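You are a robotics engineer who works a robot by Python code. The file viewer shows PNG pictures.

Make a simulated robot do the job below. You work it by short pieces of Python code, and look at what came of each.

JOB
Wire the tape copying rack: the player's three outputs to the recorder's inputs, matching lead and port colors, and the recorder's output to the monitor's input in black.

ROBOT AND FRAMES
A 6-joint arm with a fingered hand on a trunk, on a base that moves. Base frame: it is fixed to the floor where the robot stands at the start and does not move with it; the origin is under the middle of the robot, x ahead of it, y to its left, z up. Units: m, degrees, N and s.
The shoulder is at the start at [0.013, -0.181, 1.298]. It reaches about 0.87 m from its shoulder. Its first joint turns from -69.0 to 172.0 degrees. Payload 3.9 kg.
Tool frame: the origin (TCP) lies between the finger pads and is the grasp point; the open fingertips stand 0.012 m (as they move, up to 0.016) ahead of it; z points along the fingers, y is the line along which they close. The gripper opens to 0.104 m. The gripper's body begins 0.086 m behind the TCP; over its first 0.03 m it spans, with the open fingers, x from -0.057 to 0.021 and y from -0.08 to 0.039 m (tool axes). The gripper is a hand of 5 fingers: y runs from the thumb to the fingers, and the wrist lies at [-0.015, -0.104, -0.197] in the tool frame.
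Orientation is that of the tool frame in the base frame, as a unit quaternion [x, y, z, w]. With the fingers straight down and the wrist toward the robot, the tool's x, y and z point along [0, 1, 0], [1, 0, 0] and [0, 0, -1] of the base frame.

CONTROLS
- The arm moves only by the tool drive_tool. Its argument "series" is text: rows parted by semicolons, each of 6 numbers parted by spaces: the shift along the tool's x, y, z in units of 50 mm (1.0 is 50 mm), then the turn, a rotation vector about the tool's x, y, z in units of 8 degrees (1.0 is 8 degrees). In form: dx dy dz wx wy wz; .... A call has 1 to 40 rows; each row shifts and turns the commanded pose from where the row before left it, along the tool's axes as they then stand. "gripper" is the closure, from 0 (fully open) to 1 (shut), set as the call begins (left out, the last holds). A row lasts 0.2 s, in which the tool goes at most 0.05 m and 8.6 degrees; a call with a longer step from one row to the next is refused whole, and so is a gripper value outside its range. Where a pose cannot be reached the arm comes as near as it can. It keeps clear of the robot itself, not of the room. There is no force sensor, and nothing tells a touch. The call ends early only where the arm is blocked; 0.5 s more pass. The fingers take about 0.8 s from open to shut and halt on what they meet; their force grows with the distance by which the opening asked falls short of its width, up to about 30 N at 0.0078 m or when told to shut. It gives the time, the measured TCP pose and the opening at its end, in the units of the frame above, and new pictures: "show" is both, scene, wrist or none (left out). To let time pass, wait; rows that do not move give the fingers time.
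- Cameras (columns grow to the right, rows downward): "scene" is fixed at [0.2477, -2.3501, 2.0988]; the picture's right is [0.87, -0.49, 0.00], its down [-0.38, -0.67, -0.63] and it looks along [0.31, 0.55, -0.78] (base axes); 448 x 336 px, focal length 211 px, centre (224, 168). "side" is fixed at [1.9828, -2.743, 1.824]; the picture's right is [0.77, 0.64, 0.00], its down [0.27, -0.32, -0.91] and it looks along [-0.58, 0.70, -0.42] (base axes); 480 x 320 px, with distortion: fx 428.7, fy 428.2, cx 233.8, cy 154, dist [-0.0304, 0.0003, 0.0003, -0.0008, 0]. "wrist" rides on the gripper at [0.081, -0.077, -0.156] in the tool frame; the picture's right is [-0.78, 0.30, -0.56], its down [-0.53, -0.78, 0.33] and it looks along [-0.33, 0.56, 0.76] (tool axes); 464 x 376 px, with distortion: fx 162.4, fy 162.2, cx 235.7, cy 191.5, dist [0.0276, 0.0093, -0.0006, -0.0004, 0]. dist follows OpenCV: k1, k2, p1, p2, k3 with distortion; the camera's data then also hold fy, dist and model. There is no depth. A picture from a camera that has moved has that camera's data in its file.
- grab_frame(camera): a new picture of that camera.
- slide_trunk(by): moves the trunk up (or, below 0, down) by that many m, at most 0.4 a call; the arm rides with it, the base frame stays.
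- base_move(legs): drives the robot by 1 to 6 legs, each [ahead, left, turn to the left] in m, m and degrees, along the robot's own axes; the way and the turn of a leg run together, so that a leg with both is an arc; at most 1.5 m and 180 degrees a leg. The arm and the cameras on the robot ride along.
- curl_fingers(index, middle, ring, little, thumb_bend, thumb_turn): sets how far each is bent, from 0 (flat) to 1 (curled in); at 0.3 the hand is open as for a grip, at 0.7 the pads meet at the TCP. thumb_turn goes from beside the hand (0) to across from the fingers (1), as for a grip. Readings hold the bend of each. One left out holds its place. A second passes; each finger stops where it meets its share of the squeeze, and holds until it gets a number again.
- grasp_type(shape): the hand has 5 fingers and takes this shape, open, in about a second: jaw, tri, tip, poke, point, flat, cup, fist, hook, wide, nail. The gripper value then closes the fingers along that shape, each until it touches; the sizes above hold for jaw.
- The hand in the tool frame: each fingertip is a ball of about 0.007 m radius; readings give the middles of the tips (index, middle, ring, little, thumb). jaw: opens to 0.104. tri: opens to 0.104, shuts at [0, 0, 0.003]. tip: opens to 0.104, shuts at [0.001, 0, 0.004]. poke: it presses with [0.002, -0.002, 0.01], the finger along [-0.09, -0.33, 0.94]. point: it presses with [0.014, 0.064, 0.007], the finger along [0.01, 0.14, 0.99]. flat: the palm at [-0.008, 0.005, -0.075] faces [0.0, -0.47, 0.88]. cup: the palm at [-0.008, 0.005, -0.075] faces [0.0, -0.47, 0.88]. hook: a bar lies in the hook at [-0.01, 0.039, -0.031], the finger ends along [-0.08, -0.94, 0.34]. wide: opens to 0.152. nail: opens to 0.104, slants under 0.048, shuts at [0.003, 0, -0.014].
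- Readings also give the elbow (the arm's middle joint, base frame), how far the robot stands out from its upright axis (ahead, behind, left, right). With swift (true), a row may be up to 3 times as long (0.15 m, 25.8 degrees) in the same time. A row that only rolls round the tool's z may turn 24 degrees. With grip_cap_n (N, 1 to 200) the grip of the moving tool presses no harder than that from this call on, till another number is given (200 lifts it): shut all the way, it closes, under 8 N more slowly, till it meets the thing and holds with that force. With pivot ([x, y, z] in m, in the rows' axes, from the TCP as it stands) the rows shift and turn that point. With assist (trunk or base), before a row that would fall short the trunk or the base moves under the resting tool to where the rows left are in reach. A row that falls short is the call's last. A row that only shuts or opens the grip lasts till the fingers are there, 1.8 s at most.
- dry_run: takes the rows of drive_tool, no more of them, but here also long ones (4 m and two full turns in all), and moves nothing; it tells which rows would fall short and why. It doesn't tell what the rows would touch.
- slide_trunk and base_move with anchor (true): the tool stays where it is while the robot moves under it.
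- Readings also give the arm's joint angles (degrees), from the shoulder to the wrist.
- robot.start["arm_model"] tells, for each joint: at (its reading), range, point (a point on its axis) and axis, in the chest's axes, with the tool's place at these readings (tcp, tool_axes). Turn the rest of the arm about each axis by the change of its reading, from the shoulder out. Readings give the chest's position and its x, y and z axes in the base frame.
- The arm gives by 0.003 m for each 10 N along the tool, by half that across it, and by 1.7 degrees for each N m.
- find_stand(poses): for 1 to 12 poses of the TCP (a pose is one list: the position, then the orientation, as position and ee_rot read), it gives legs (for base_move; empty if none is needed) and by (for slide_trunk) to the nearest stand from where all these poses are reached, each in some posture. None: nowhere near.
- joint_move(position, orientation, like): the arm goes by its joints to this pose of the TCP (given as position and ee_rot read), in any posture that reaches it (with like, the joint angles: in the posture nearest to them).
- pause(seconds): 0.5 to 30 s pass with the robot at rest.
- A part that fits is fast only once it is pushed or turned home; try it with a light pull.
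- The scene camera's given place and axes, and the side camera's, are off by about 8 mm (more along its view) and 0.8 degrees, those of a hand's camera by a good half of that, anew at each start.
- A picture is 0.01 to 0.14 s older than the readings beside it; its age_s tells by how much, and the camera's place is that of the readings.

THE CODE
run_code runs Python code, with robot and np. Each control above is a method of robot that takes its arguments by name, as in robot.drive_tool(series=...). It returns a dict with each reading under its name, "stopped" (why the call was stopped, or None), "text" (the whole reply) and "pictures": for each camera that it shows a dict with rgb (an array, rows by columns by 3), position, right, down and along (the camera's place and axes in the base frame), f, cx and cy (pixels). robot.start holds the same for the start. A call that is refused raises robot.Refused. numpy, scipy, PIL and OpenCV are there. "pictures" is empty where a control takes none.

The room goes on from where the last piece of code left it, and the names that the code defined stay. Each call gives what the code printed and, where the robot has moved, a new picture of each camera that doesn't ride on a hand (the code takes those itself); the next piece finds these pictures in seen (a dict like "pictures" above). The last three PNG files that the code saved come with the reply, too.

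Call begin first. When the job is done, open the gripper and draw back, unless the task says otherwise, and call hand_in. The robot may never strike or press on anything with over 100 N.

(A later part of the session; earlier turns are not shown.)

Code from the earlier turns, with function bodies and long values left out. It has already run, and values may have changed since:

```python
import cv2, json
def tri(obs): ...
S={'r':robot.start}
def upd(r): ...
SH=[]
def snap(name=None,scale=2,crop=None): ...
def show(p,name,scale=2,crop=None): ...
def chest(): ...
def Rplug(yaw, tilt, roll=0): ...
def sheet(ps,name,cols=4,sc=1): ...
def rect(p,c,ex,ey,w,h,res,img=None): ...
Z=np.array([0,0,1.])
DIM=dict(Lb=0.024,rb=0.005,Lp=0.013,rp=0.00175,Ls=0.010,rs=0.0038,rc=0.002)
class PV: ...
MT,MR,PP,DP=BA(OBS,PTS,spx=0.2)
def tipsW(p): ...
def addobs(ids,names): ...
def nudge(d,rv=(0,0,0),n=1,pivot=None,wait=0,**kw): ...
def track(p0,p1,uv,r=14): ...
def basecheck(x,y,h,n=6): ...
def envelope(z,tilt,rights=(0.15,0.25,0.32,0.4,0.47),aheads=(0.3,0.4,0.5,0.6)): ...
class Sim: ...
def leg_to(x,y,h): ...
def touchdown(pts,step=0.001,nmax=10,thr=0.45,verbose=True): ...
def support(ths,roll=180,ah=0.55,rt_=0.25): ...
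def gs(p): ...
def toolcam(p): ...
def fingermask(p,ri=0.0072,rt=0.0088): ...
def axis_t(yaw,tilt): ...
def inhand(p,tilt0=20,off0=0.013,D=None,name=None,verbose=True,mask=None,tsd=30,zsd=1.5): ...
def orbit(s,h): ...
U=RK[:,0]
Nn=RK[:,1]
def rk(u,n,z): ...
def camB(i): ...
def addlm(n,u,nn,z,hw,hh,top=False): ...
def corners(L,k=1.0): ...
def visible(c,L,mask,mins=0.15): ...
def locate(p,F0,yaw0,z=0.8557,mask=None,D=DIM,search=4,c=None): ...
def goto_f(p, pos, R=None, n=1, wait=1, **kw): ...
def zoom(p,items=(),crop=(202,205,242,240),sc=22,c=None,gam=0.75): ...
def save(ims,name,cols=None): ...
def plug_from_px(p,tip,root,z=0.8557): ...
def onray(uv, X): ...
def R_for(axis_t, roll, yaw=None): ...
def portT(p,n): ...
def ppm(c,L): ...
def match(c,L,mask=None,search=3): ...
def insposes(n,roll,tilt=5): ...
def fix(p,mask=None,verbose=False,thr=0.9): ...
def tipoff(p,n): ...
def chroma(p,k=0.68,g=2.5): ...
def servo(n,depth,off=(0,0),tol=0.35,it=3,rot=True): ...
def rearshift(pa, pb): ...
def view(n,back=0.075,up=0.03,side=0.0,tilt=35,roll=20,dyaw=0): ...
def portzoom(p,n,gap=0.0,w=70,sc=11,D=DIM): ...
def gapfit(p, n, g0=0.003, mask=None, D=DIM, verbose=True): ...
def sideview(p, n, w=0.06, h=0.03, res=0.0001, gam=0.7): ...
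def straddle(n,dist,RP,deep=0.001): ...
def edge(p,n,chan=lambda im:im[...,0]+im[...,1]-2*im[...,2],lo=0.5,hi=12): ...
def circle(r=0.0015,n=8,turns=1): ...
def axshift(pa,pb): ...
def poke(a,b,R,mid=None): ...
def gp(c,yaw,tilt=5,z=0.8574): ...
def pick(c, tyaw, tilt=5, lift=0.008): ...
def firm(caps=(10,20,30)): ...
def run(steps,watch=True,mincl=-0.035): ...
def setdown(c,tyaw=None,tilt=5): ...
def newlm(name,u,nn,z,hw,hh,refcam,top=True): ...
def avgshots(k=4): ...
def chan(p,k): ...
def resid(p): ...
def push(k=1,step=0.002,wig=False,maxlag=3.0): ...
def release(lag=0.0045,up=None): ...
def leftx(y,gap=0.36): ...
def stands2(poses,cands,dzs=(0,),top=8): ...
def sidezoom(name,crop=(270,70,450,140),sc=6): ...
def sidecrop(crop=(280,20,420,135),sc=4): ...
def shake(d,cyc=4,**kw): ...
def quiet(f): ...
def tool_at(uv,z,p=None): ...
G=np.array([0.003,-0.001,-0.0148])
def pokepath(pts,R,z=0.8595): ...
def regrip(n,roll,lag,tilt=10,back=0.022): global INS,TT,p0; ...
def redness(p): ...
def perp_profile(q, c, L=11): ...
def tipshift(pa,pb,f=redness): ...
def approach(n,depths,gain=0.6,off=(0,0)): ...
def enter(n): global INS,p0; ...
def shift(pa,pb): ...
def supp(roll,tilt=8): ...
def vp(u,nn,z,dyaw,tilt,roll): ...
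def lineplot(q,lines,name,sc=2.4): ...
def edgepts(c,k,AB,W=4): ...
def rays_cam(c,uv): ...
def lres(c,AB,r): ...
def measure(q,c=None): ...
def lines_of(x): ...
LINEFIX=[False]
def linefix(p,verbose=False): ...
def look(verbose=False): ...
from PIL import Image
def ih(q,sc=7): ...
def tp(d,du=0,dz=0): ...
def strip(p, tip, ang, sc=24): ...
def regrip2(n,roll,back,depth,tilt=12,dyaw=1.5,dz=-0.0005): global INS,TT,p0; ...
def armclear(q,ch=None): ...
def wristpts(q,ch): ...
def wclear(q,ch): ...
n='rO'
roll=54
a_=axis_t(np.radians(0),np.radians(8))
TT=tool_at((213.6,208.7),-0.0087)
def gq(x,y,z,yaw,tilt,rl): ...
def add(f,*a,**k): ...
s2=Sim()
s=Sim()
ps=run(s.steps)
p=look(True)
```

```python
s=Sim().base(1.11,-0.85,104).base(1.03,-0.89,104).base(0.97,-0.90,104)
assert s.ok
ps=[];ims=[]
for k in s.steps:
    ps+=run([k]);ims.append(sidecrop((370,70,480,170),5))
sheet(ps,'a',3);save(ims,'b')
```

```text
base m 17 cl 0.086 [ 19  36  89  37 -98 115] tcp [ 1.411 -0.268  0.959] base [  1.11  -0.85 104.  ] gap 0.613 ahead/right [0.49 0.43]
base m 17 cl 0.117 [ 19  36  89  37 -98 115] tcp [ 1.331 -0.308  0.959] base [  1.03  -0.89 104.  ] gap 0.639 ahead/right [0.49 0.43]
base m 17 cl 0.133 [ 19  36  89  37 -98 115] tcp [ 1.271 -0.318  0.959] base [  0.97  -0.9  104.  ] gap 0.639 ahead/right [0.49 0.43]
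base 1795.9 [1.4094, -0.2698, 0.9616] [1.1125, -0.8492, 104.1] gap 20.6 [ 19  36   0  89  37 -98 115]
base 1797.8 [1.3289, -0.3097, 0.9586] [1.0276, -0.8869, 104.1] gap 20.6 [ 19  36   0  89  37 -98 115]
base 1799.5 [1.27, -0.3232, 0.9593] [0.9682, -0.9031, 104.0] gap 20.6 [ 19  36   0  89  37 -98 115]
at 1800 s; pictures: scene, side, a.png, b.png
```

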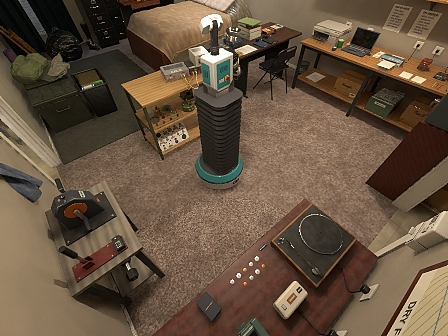

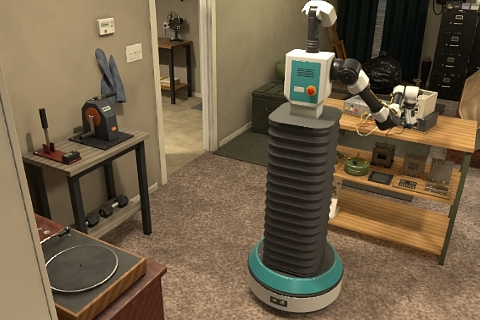

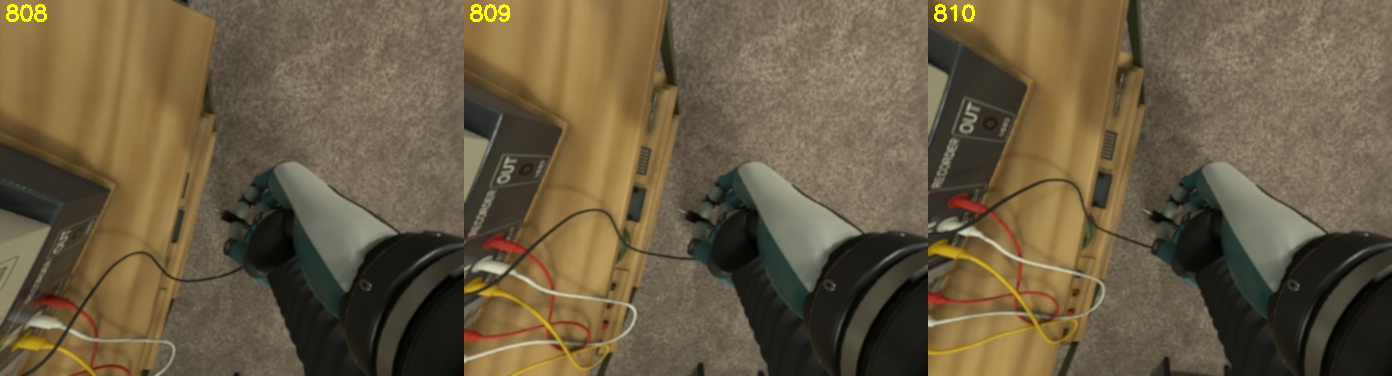

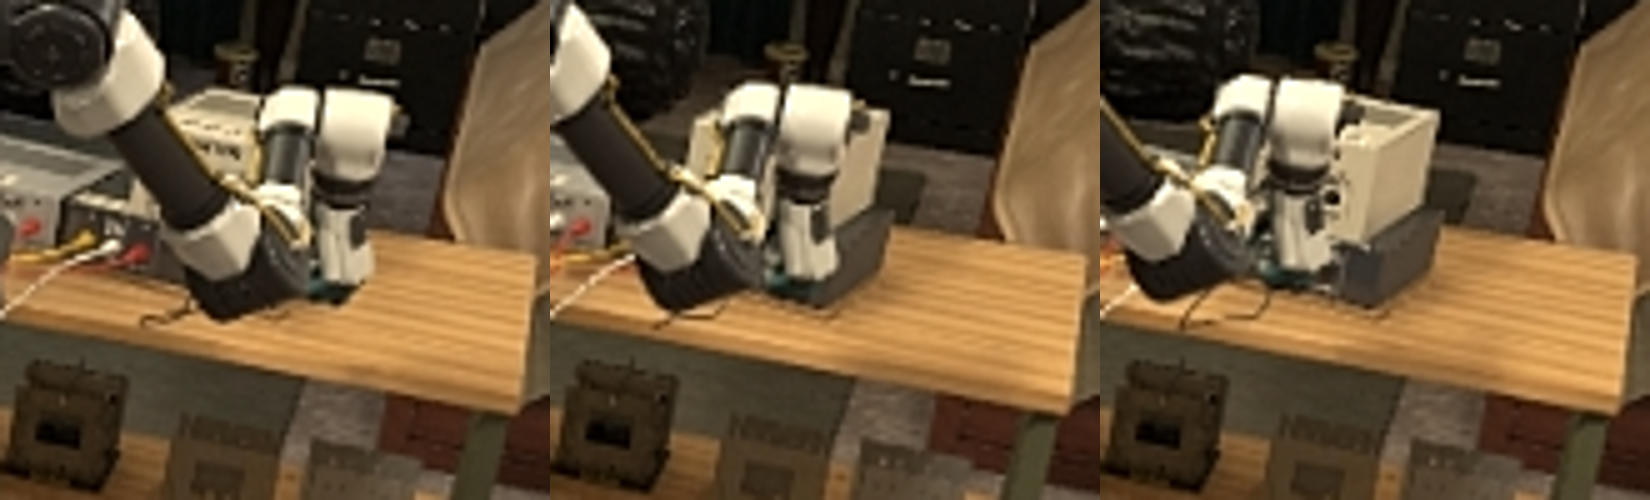

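```python
p=look(True);ims=[]
for q in (SH[809],p):
    if 'fix' not in q: fix(q,verbose=True)
    im=rect(q['fix'],PP['rO'],U,Z,0.04,0.04,0.0001).astype(float)/255;im=(np.clip(im/np.percentile(im,98),0,1)**0.8*255).astype('u1')
    cv2.circle(im,(200,200),20,(0,255,255),1);cv2.circle(im,(200,200),95,(0,255,255),1);ims.append(im)
save(ims,'c')
s=Sim().arm(*vp(0.477,-0.235,0.935,0,10,52)).base(0.97,-0.84,104).base(0.97,-0.785,104)
assert s.ok
ps=[];ims=[]
for k in s.steps:
    ps+=run([k]);ims.append(sidecrop((370,70,480,170),5))
sheet(ps,'a',3);save(ims,'b')
```

```text
fix 811 3 dp [ 0.5 -0.3  0.6] [ 0.08 -0.02 -0.02] med px 0.09
fix 809 3 dp [-0.4 -0.1  0.8] [ 0.11 -0.02  0.11] med px 0.04
arm m 19 cl 0.109 [ 19  37  80  48 -90 109] tcp [ 1.262 -0.321  0.925] base [  0.968  -0.903 104.   ] gap 0.642 ahead/right [0.49 0.43]
base m 25 cl 0.063 [ 19  37  80  48 -90 109] tcp [ 1.263 -0.258  0.925] base [  0.97  -0.84 104.  ] gap 0.58 ahead/right [0.49 0.43]
base m 25 cl 0.04 [ 19  37  80  48 -90 109] tcp [ 1.263 -0.203  0.925] base [  0.97   -0.785 104.   ] gap 0.526 ahead/right [0.49 0.43]
arm 1801.3 [1.2635, -0.3206, 0.9254] [0.9685, -0.9031, 104.0] gap 20.6 [ 19  37   0  81  48 -90 110]
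base 1803.1 [1.2644, -0.2594, 0.9254] [0.9739, -0.8369, 103.8] gap 20.6 [ 19  37   0  81  48 -90 110]
base 1804.8 [1.2575, -0.2022, 0.9235] [0.968, -0.7849, 104.2] gap 19.3 [ 19  37   0  81  48 -90 110]
at 1805 s; pictures: scene, side, c.png, a.png, b.png
```

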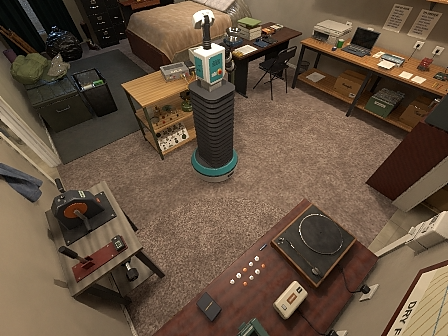

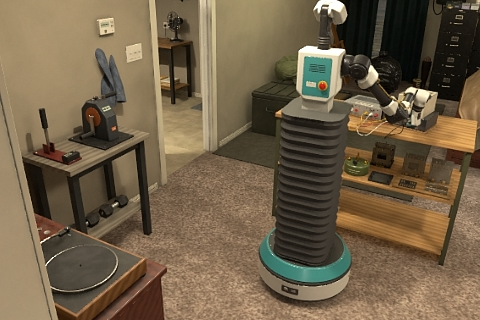

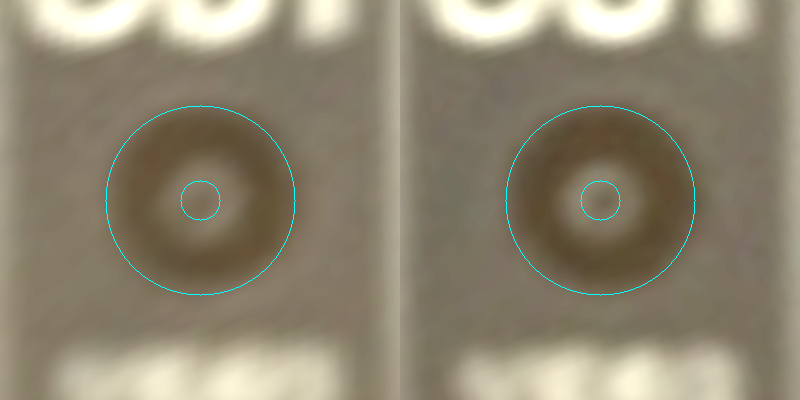

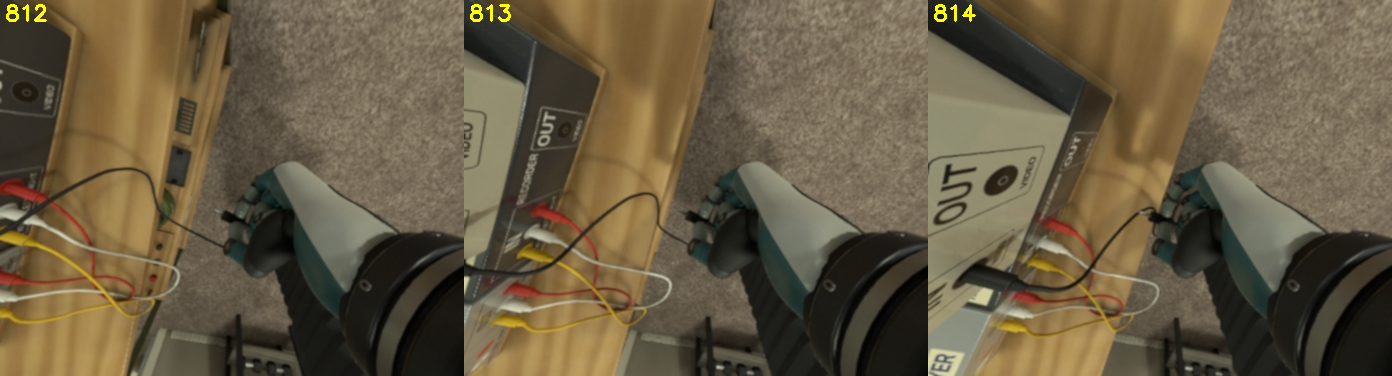

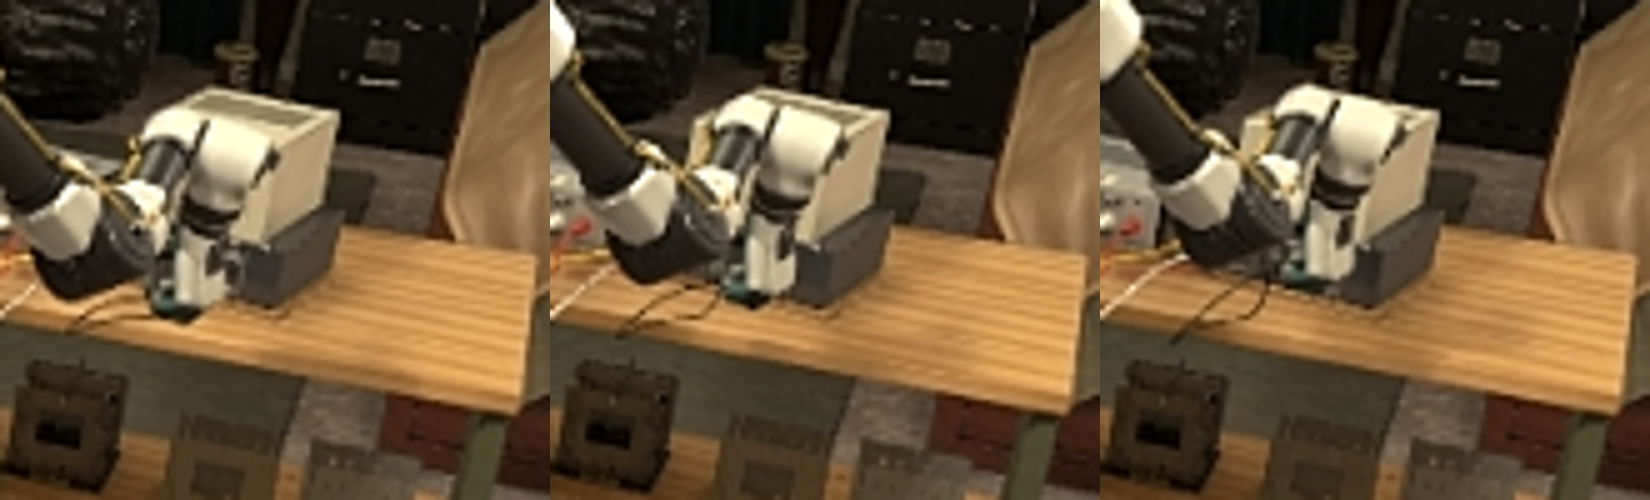

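```python
for q in ps:
    if 'fix' not in q: fix(q,verbose=True)
pa,pb=ps[0],ps[1]
print(tri([(pa['fix'],146,173),(pb['fix'],654-464,196)]))
print(tri([(SH[811]['fix'],1072-928,183),(pa['fix'],146,173)]))
nudge(U*0.02+Nn*0.005,n=3,wait=1);p=look(True)
ims=[cv2.resize(np.clip((q['rgb'][130:330,100:300]/255.)**0.75*270,0,255).astype('u1'),None,fx=4,fy=4,interpolation=cv2.INTER_CUBIC) for q in (ps[2],p)]
save(ims,'a');print(gs(p),tipoff(p,n))
```

```text
fix: only ['trV']
fix 813 6 dp [0.4 1.1 0.3] [-0.05 -0.06  0.1 ] med px 0.05
fix 814 6 dp [ 0.2 -1.4  1.4] [ 0.03 -0.09 -0.09] med px 0.10
(array([ 1.2535, -0.1985,  0.8817]), [0.0015, 0.0015])
(array([ 1.2436, -0.1863,  0.8577]), [0.0038, 0.0038])
fix 815 6 dp [-0.1 -0.5 -0.1] [ 0.06 -0.02 -0.25] med px 0.13
('gap 18.9', [0.0059, 0.0067, -0.0125], [0.003, -0.0118, -0.015]) [  6.9 -85.1  40.4]
at 1807 s; pictures: scene, side, a.png
```

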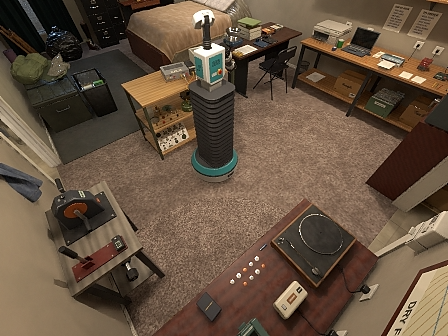

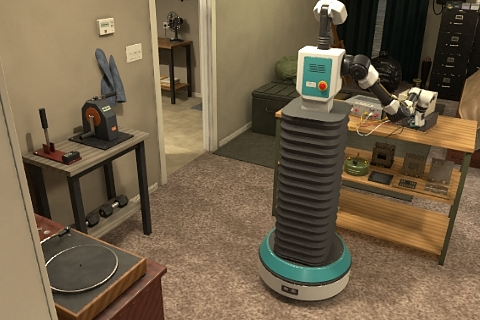

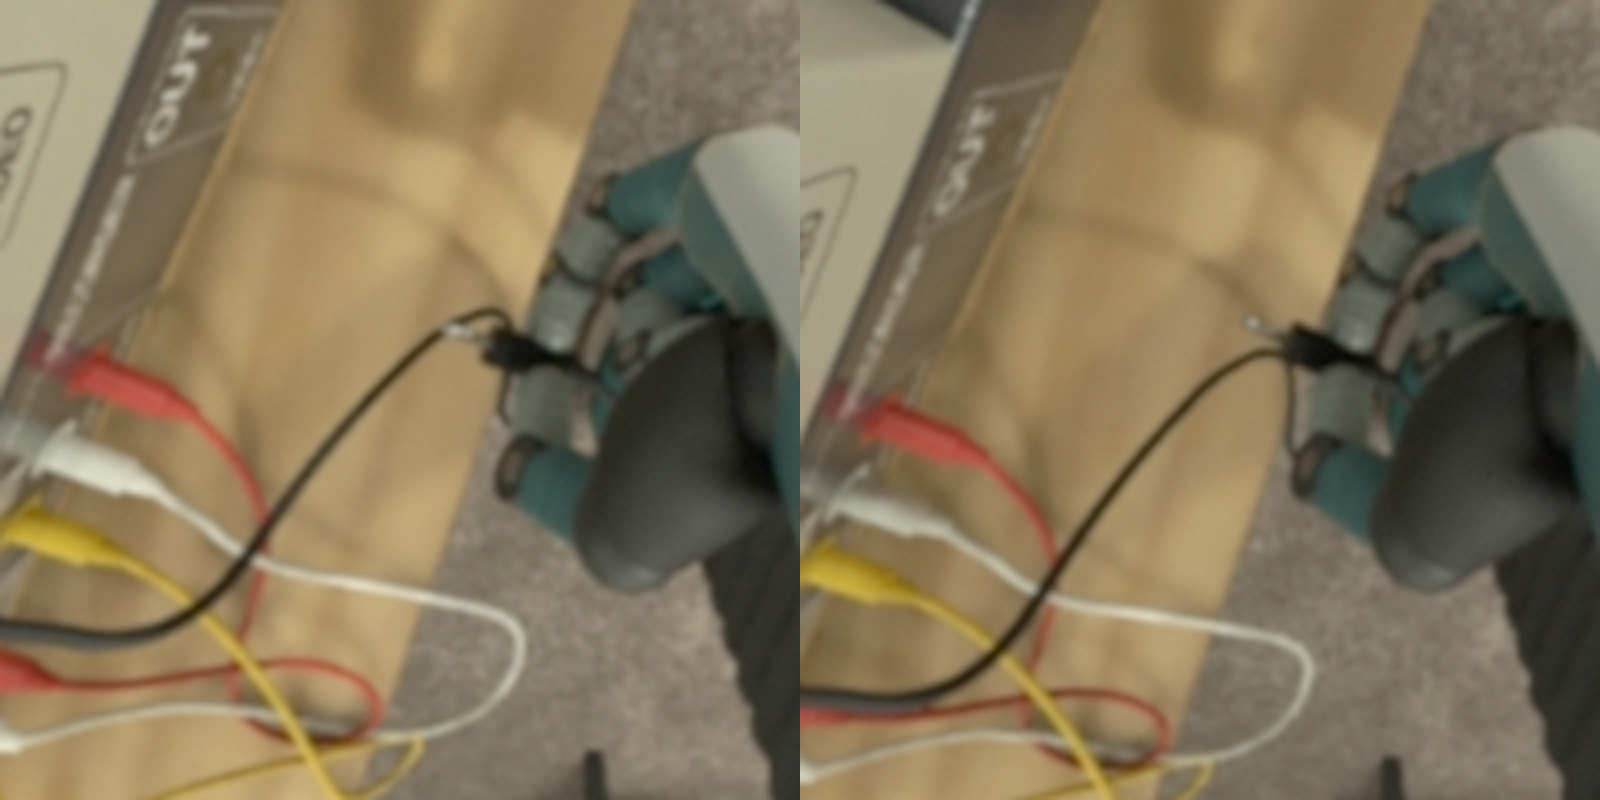

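```python
pq=p
upd(robot.drive_tool(series='0 0 0 0 0 0;0 0 0 0 0 0;0 0 0 0 0 0',gripper=1,grip_cap_n=10));q1=snap();print(gs(q1))
s=Sim().arm(*tp(-0.07,0.004,0.028)).base(0.97,-0.70,104,True).arm(*tp(-0.052,0.002,0.012)).base(0.97,-0.667,104,True)
assert s.ok
ps=run(s.steps);p=look(True);print(gs(p),tipoff(p,n))
save([zoom(q,[(TT-a_*DIM['Lp'],a_)],crop=(205,195,258,240),sc=10) for q in (pq,q1,p)],'c');show(p,'a');Image.fromarray(sidecrop((370,70,480,170),7)).save('b.png')
```

```text
('gap 20.8', [0.0084, 0.0072, -0.0132], [0.0042, -0.0131, -0.015])
arm m 26 cl 0.028 [ 26  36  67  49 -89 101] tcp [ 1.276 -0.187  0.914] base [  0.968  -0.785 104.2  ] gap 0.525 ahead/right [0.5  0.45]
anch m 26 cl 0.028 [  1  48  93  62 -82 115] tcp [ 1.276 -0.187  0.914] base [  0.97  -0.7  104.  ] gap 0.442 ahead/right [0.42 0.42]
arm m 31 cl 0.012 [  7  43  86  58 -84 111] tcp [ 1.275 -0.169  0.898] base [  0.97  -0.7  104.  ] gap 0.442 ahead/right [0.44 0.42]
anch m 32 cl 0.012 [ -3  49  95  62 -79 116] tcp [ 1.275 -0.169  0.898] base [  0.97   -0.667 104.   ] gap 0.409 ahead/right [0.41 0.42]
arm 1808.7 [1.2766, -0.1857, 0.9134] [0.968, -0.7851, 104.2] gap 20.3 [ 26  36   0  67  48 -89 101]
base 1811.2 [1.2748, -0.1859, 0.9154] [0.9696, -0.6996, 103.7] gap 20.3 [  2  48   0  94  61 -83 116]
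arm 1812.1 [1.2754, -0.1678, 0.8967] [0.9697, -0.6997, 103.7] gap 19.5 [  8  43   0  86  57 -84 110]
base 1813.9 [1.2764, -0.1702, 0.8961] [0.9683, -0.6691, 104.3] gap 19.8 [ -2  49   0  95  62 -79 116]
fix 821 3 dp [ 0.2 -0.1  2.1] [ 0.16 -0.05  0.  ] med px 0.15
('gap 19.9', [0.0044, 0.0077, -0.0132], [0.0041, -0.0121, -0.0154]) [  3.1 -53.8  12. ]
at 1815 s; pictures: scene, side, c.png, a.png, b.png
```

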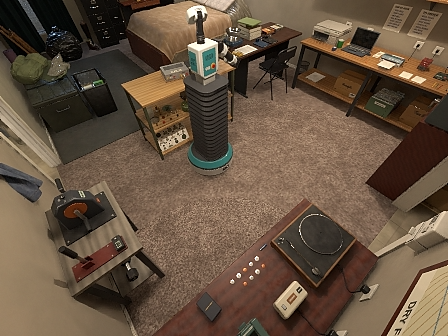

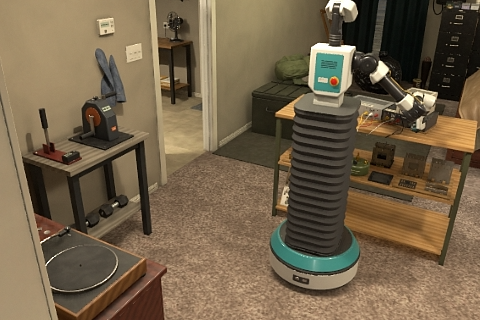

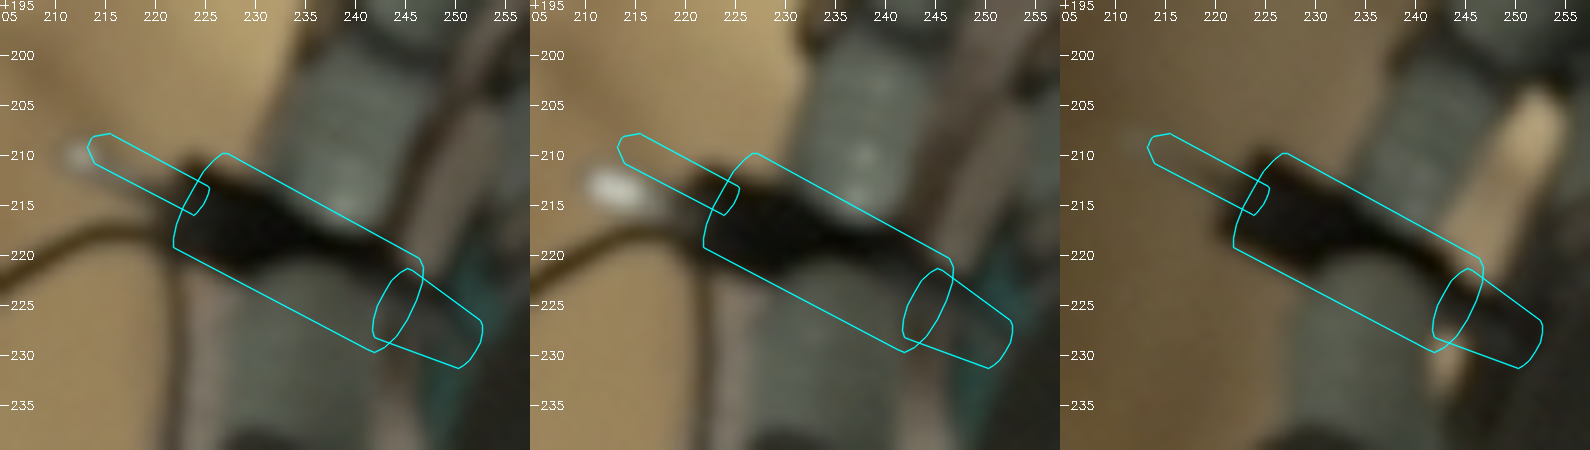

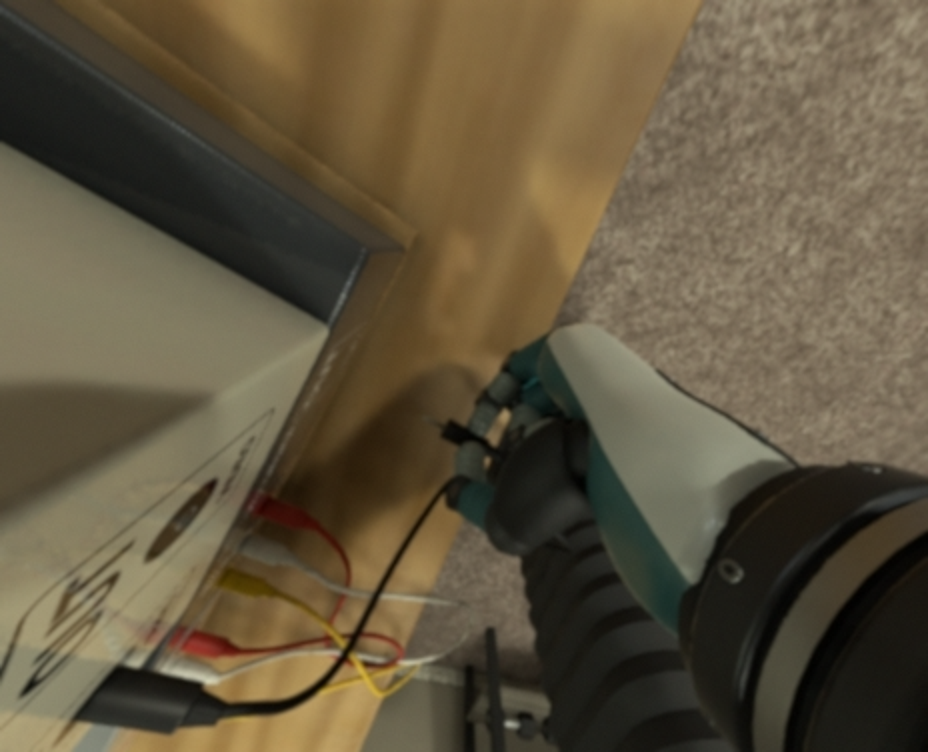

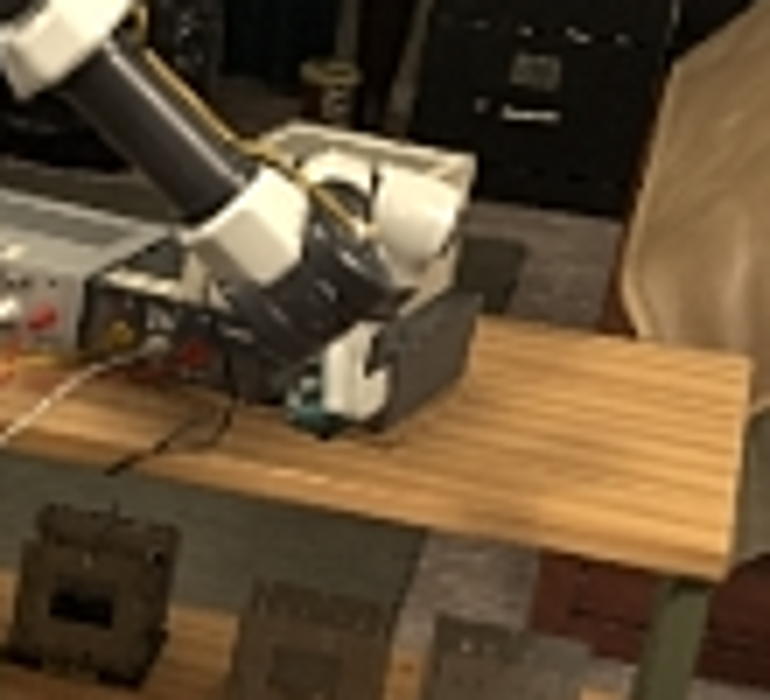

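```python
pc=p
ref=[q for q in SH[795:803] if abs(q['tcp'][2]-0.8514)<0.002][-1];print(ref['id'])
def strip2(p,tip,ang,sc=24):
    c_,s_=np.cos(np.radians(ang)),np.sin(np.radians(ang))
    xs=np.arange(-4,46,1/sc);ys=np.arange(-8,8,1/sc);X,Y=np.meshgrid(xs,ys)
    im=cv2.remap(p['rgb'],(tip[0]+X*c_-Y*s_).astype('f4'),(tip[1]+X*s_+Y*c_).astype('f4'),cv2.INTER_CUBIC).astype(float)
    im=(np.clip(im/np.percentile(im,97),0,1)**0.8*255).astype('u1')
    for x in range(0,46,5): cv2.line(im,((x+4)*sc,0),((x+4)*sc,20),(0,255,255));cv2.putText(im,str(x),((x+4)*sc+3,16),0,0.5,(0,255,255))
    cv2.line(im,(0,8*sc),(3*sc,8*sc),(0,255,255));cv2.line(im,(46*sc,8*sc),(50*sc,8*sc),(0,255,255))
    return im
save([strip2(ref,(213.6,208.7),28),strip2(SH[802],(213.6,208.7),28),strip2(pc,(211.4,207.6),28)],'a',1)
ims=[]
for yw in (0,3):
    a3=axis_t(np.radians(yw),np.radians(8));T3=tool_at((211.4,207.6),-0.0085)
    ims.append(zoom(pc,[(T3-a3*DIM['Lp'],a3)],crop=(205,198,255,236),sc=15,gam=0.55))
save(ims,'c');print(T3)
```

```text
799
[ 0.0347 -0.0028 -0.0085]
at 1815 s; pictures: a.png, c.png
```

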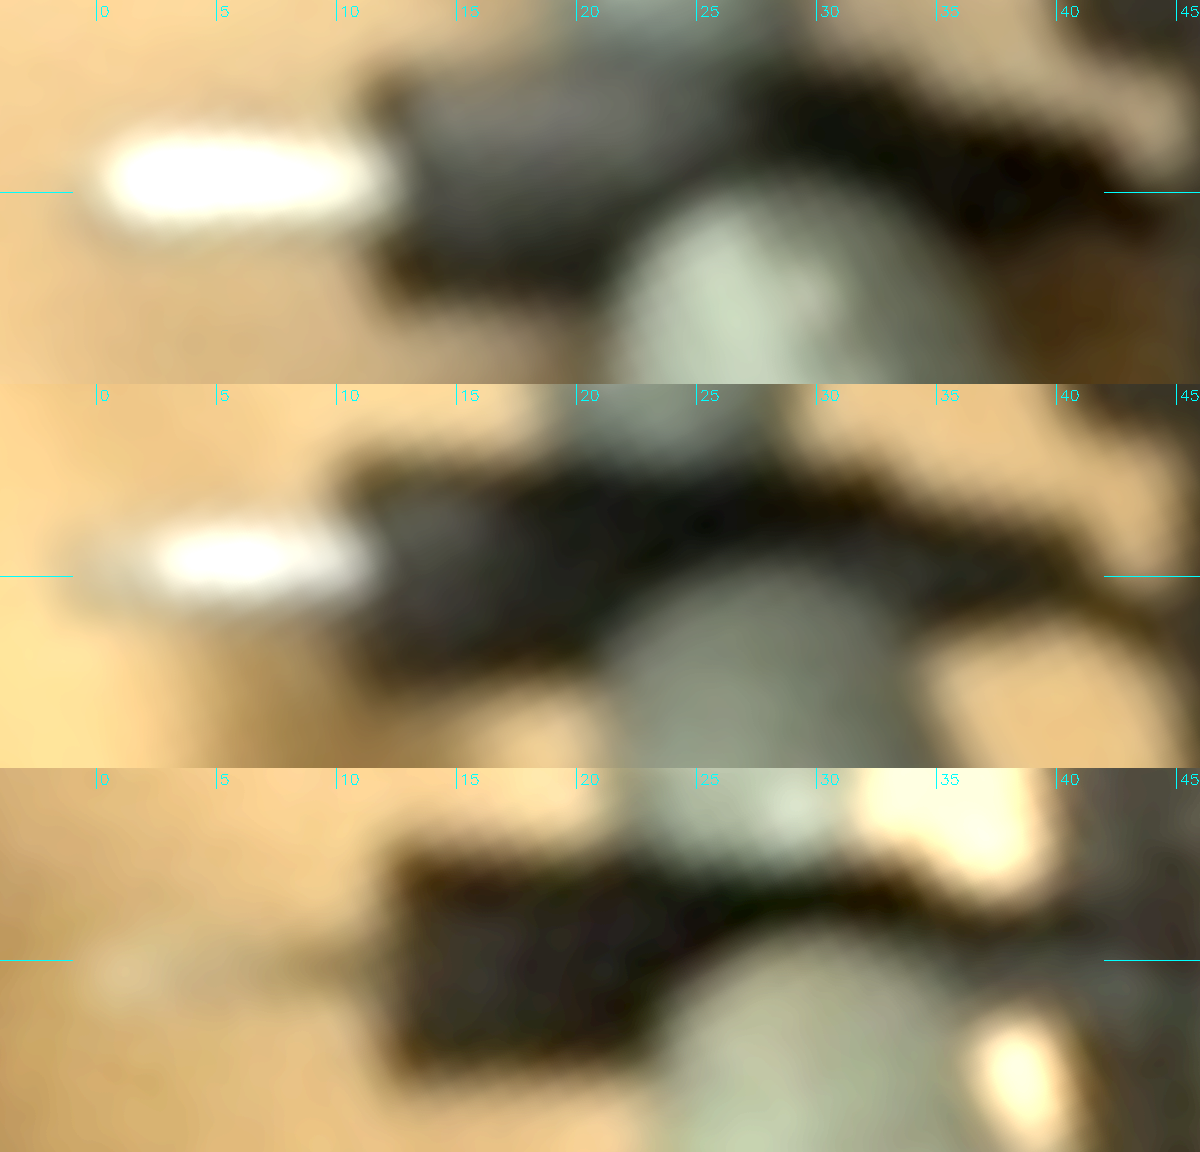

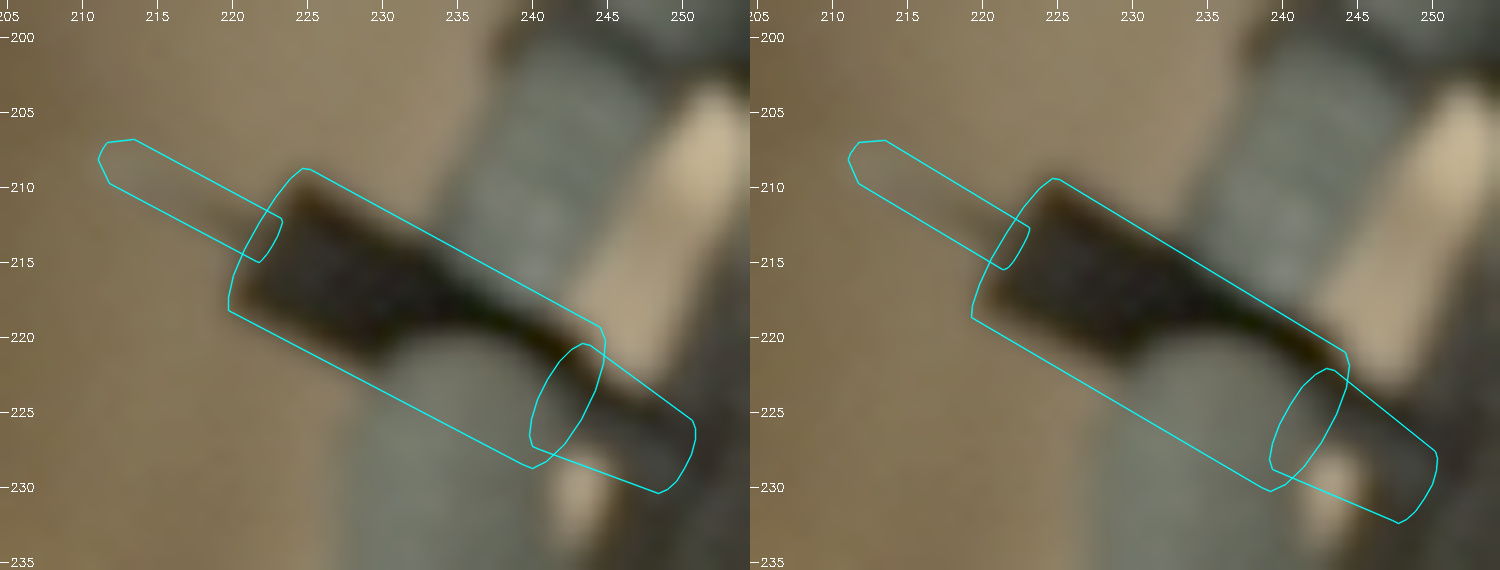

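```python
a_=axis_t(np.radians(0.5),np.radians(8));TT=tool_at((211.7,207.95),-0.0085);RI=R_for(a_,roll);print(TT)
LINEFIX[0]=True
p=look(True);print(tipoff(p,n))
goto_f(p,*tp(-0.040,0,0.003),n=4);p=look(True);print(tipoff(p,n),gs(p));q1=p
p=servo(n,-0.031);print(gs(p))
save([zoom(q,[(TT-a_*DIM['Lp'],a_)],crop=(198,192,258,238),sc=13,gam=0.55) for q in (q1,p)],'c');show(p,'a')
print(wclear(np.array(S['r']['joint angles']),chest()))
```

```text
[ 0.0343 -0.003  -0.0085]
linefix 822 ['L1', 'L3', 'L4'] [-0.6  0.3  0.6] [ 0.03 -0.25 -0.02] med 0.07
[  2.1 -51.3  10.8]
linefix 823 ['L1', 'L3', 'L4'] [-0.7  0.2  0.1] [-0.01  0.04  0.01] med 0.04
[ -0.  -40.3   3.7] ('gap 20.3', [0.0044, 0.0077, -0.0132], [0.0025, -0.0125, -0.0147])
  servo 824 L3 [ -0.8 -31.2  -0.3]
  servo 825 L3 [  0.1 -30.4   0.1]
('gap 20.3', [0.0044, 0.0077, -0.0132], [0.0025, -0.0125, -0.0147])
[0.126, 0.074]
at 1819 s; pictures: scene, side, c.png, a.png
```

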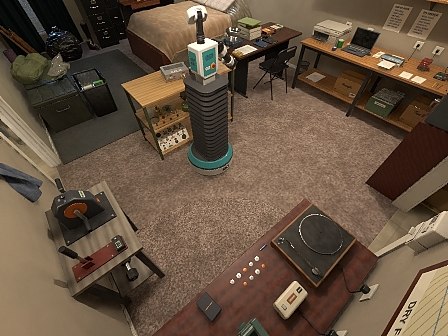

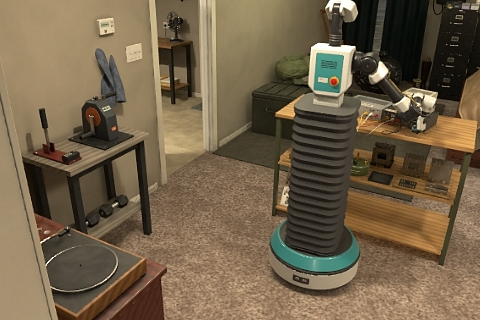

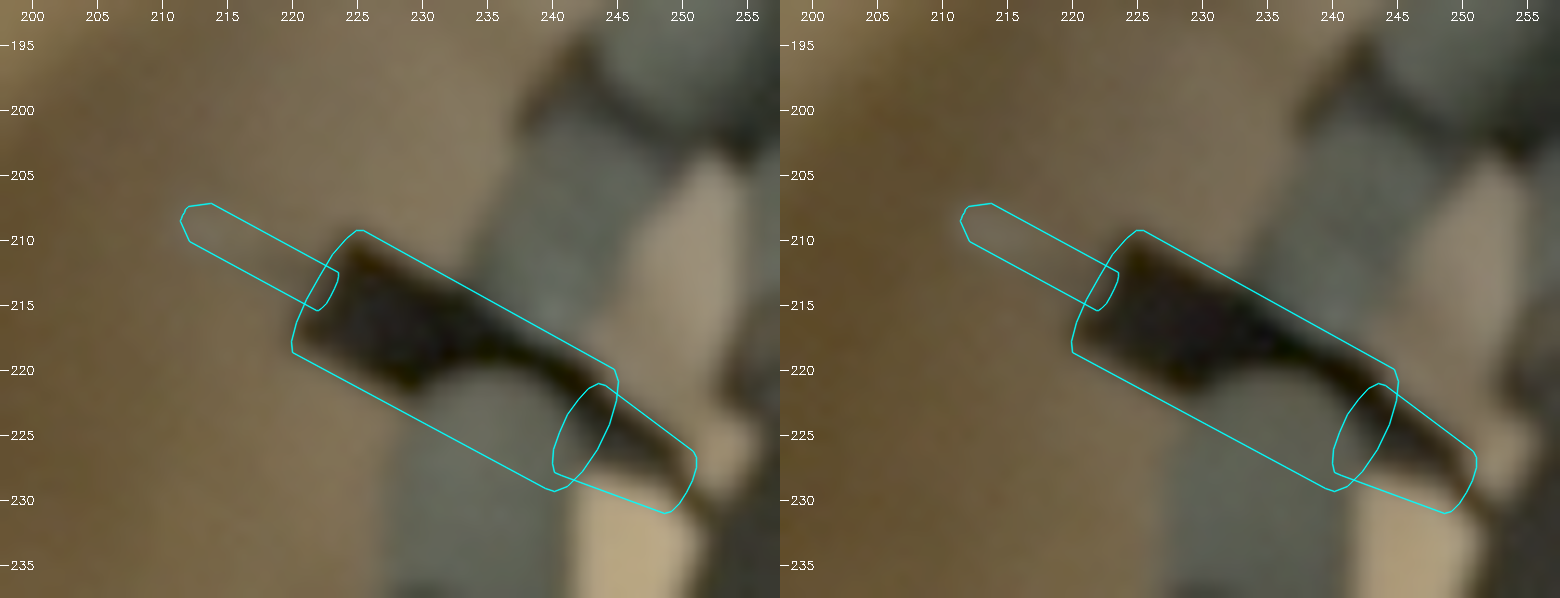

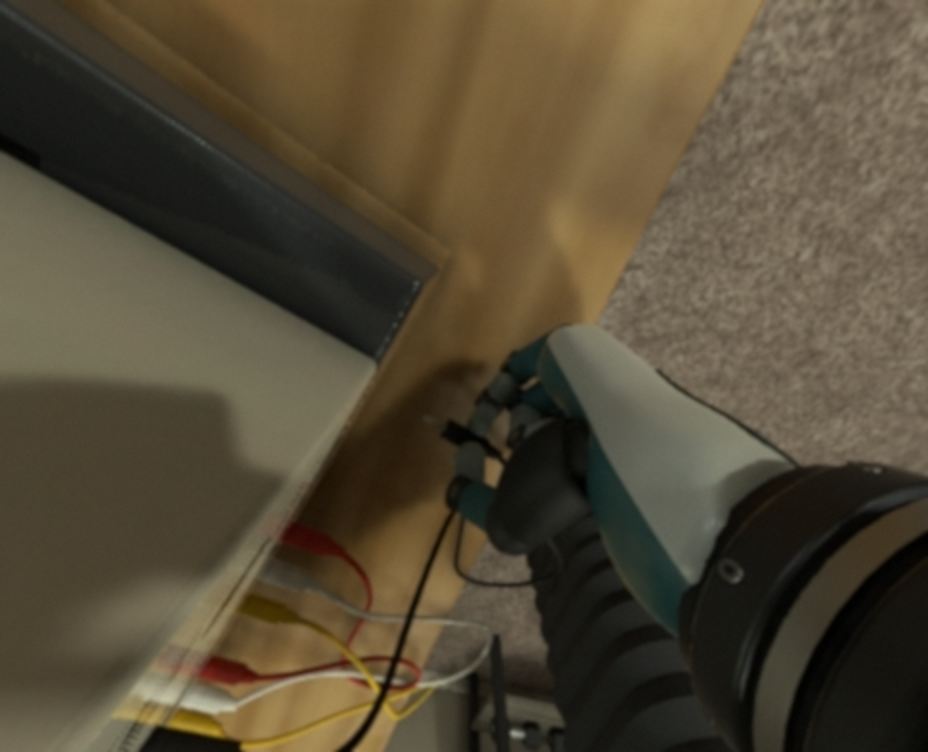

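```python
TT=tool_at((211.75,207.8),-0.0085);i0=SH[-1]['id']
p=approach(n,[-0.024,-0.018,-0.012,-0.008,-0.005,-0.0025]);print(gs(p))
save([cv2.putText(zoom(q,[(TT-a_*DIM['Lp'],a_)],crop=(205,195,260,238),sc=9,gam=0.55),str(q['id']),(400,370),0,0.8,(255,255,0),2) for q in SH[i0+1:]],'c',3);show(p,'a')
print(wclear(np.array(S['r']['joint angles']),chest()))
```

```text
826 L3 [  0.7 -24.3  -0.2]
827 L4 [ -0.1 -18.    0.1]
828 L4 [  0.5 -11.8   0.5]
829 L4 [-0.2 -7.9 -0.2]
830 L4 [ 0.1 -5.4 -0.1]
831 L4 [-0.1 -2.8  0.5]
('gap 18.7', [0.0038, 0.0068, -0.0139], [0.0037, -0.0119, -0.0149])
[0.116, 0.052]
at 1829 s; pictures: scene, side, c.png, a.png
```

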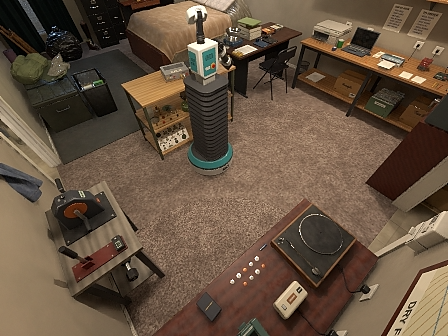

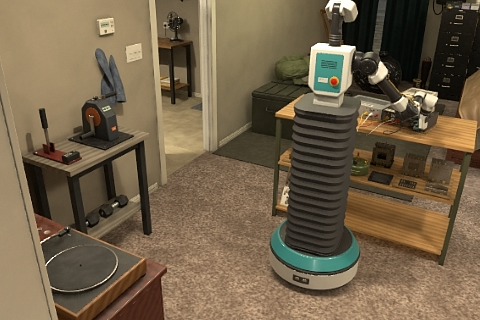

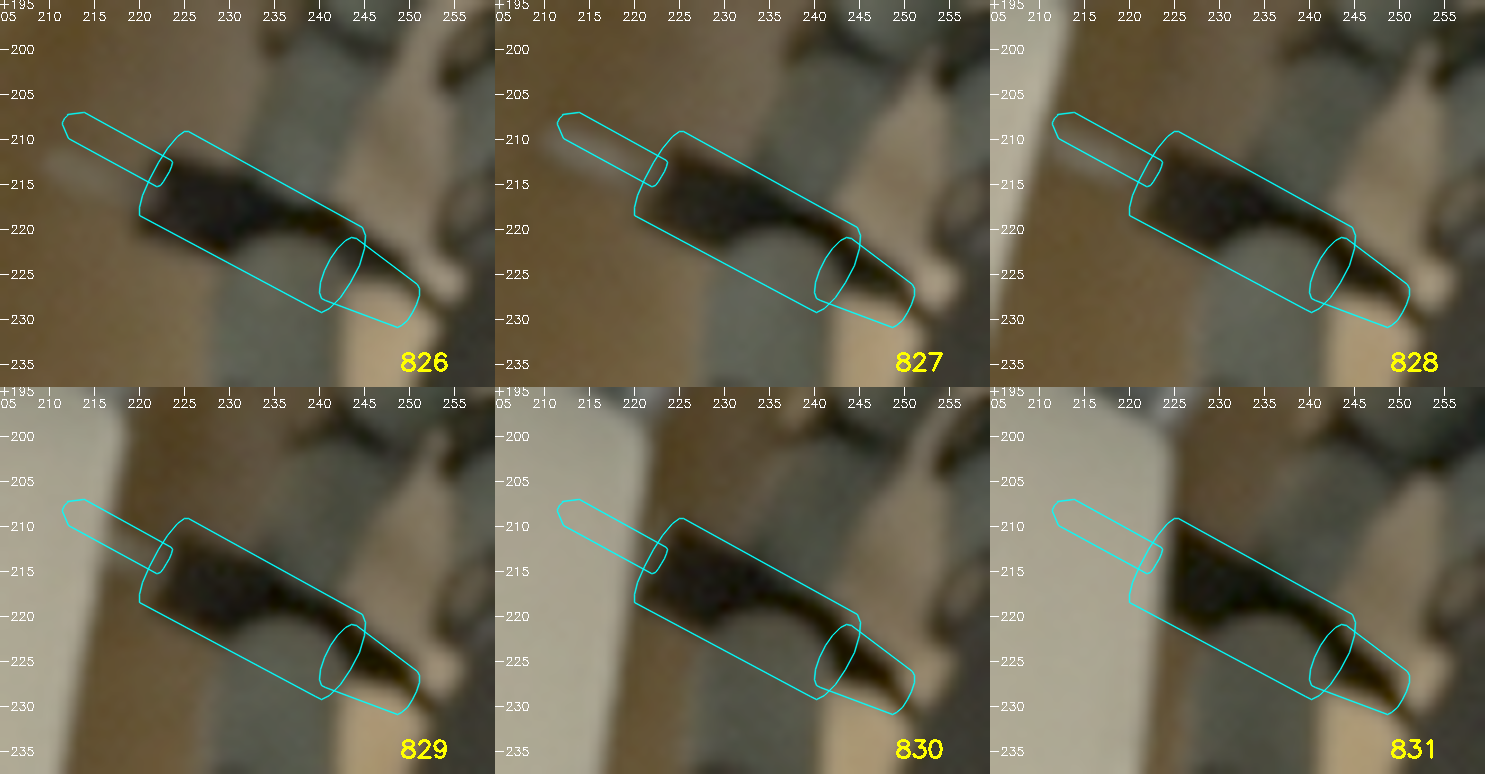

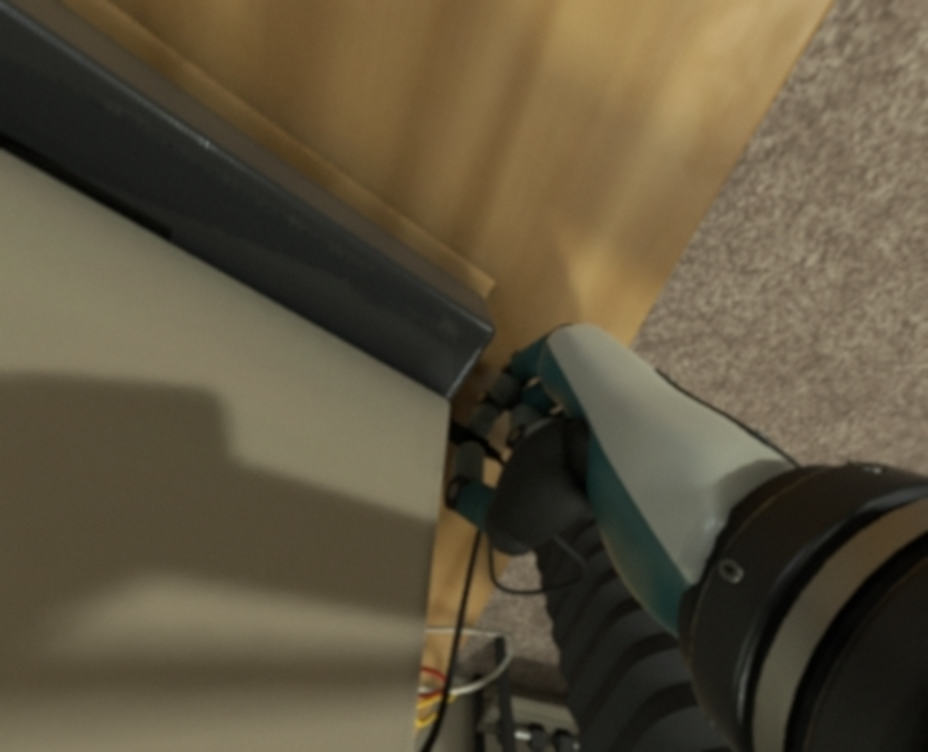

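```python
i0=SH[-1]['id']
p=enter(n)
for q in SH[i0:]: print(q['id'],gs(q))
save([cv2.putText(zoom(q,[(TT-a_*DIM['Lp'],a_)],crop=(218,195,262,238),sc=9,gam=0.55),str(q['id']),(300,370),0,0.8,(255,255,0),2) for q in SH[i0:]],'c',4);show(p,'a')
```

```text
832 L4 cmd -1.1 tip [-0.4 -0.7 -0.1] lag -0.4 plug shift px  gap 18.7
833 L4 cmd 0.6 tip [-0.1 -0.1  0. ] lag 0.7 plug shift px  gap 18.7
834 L4 cmd 2.3 tip [ 0.1  0.5 -0.4] lag 1.8 plug shift px  gap 18.3
835 L4 cmd 2.3 tip [-0.2  2.2 -0. ] lag 0.1 plug shift px  gap 19.1
836 L4 cmd 4.0 tip [0.3 2.9 0.3] lag 1.1 plug shift px  gap 19.5
837 L4 cmd 5.7 tip [1.2 3.4 0.5] lag 2.3 plug shift px  gap 19.5
831 ('gap 18.7', [0.0038, 0.0068, -0.0139], [0.0037, -0.0119, -0.0149])
832 ('gap 18.7', [0.0038, 0.0068, -0.0139], [0.0037, -0.0119, -0.0149])
833 ('gap 18.7', [0.0038, 0.0068, -0.0139], [0.0037, -0.0119, -0.0149])
834 ('gap 18.3', [0.0038, 0.0068, -0.0139], [0.0033, -0.0115, -0.0142])
835 ('gap 19.1', [0.0036, 0.0074, -0.0136], [0.002, -0.0116, -0.0148])
836 ('gap 19.5', [0.0039, 0.0075, -0.0141], [0.0024, -0.0119, -0.015])
837 ('gap 19.5', [0.0039, 0.0075, -0.0141], [0.0024, -0.0119, -0.015])
at 1838 s; pictures: scene, side, c.png, a.png
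```

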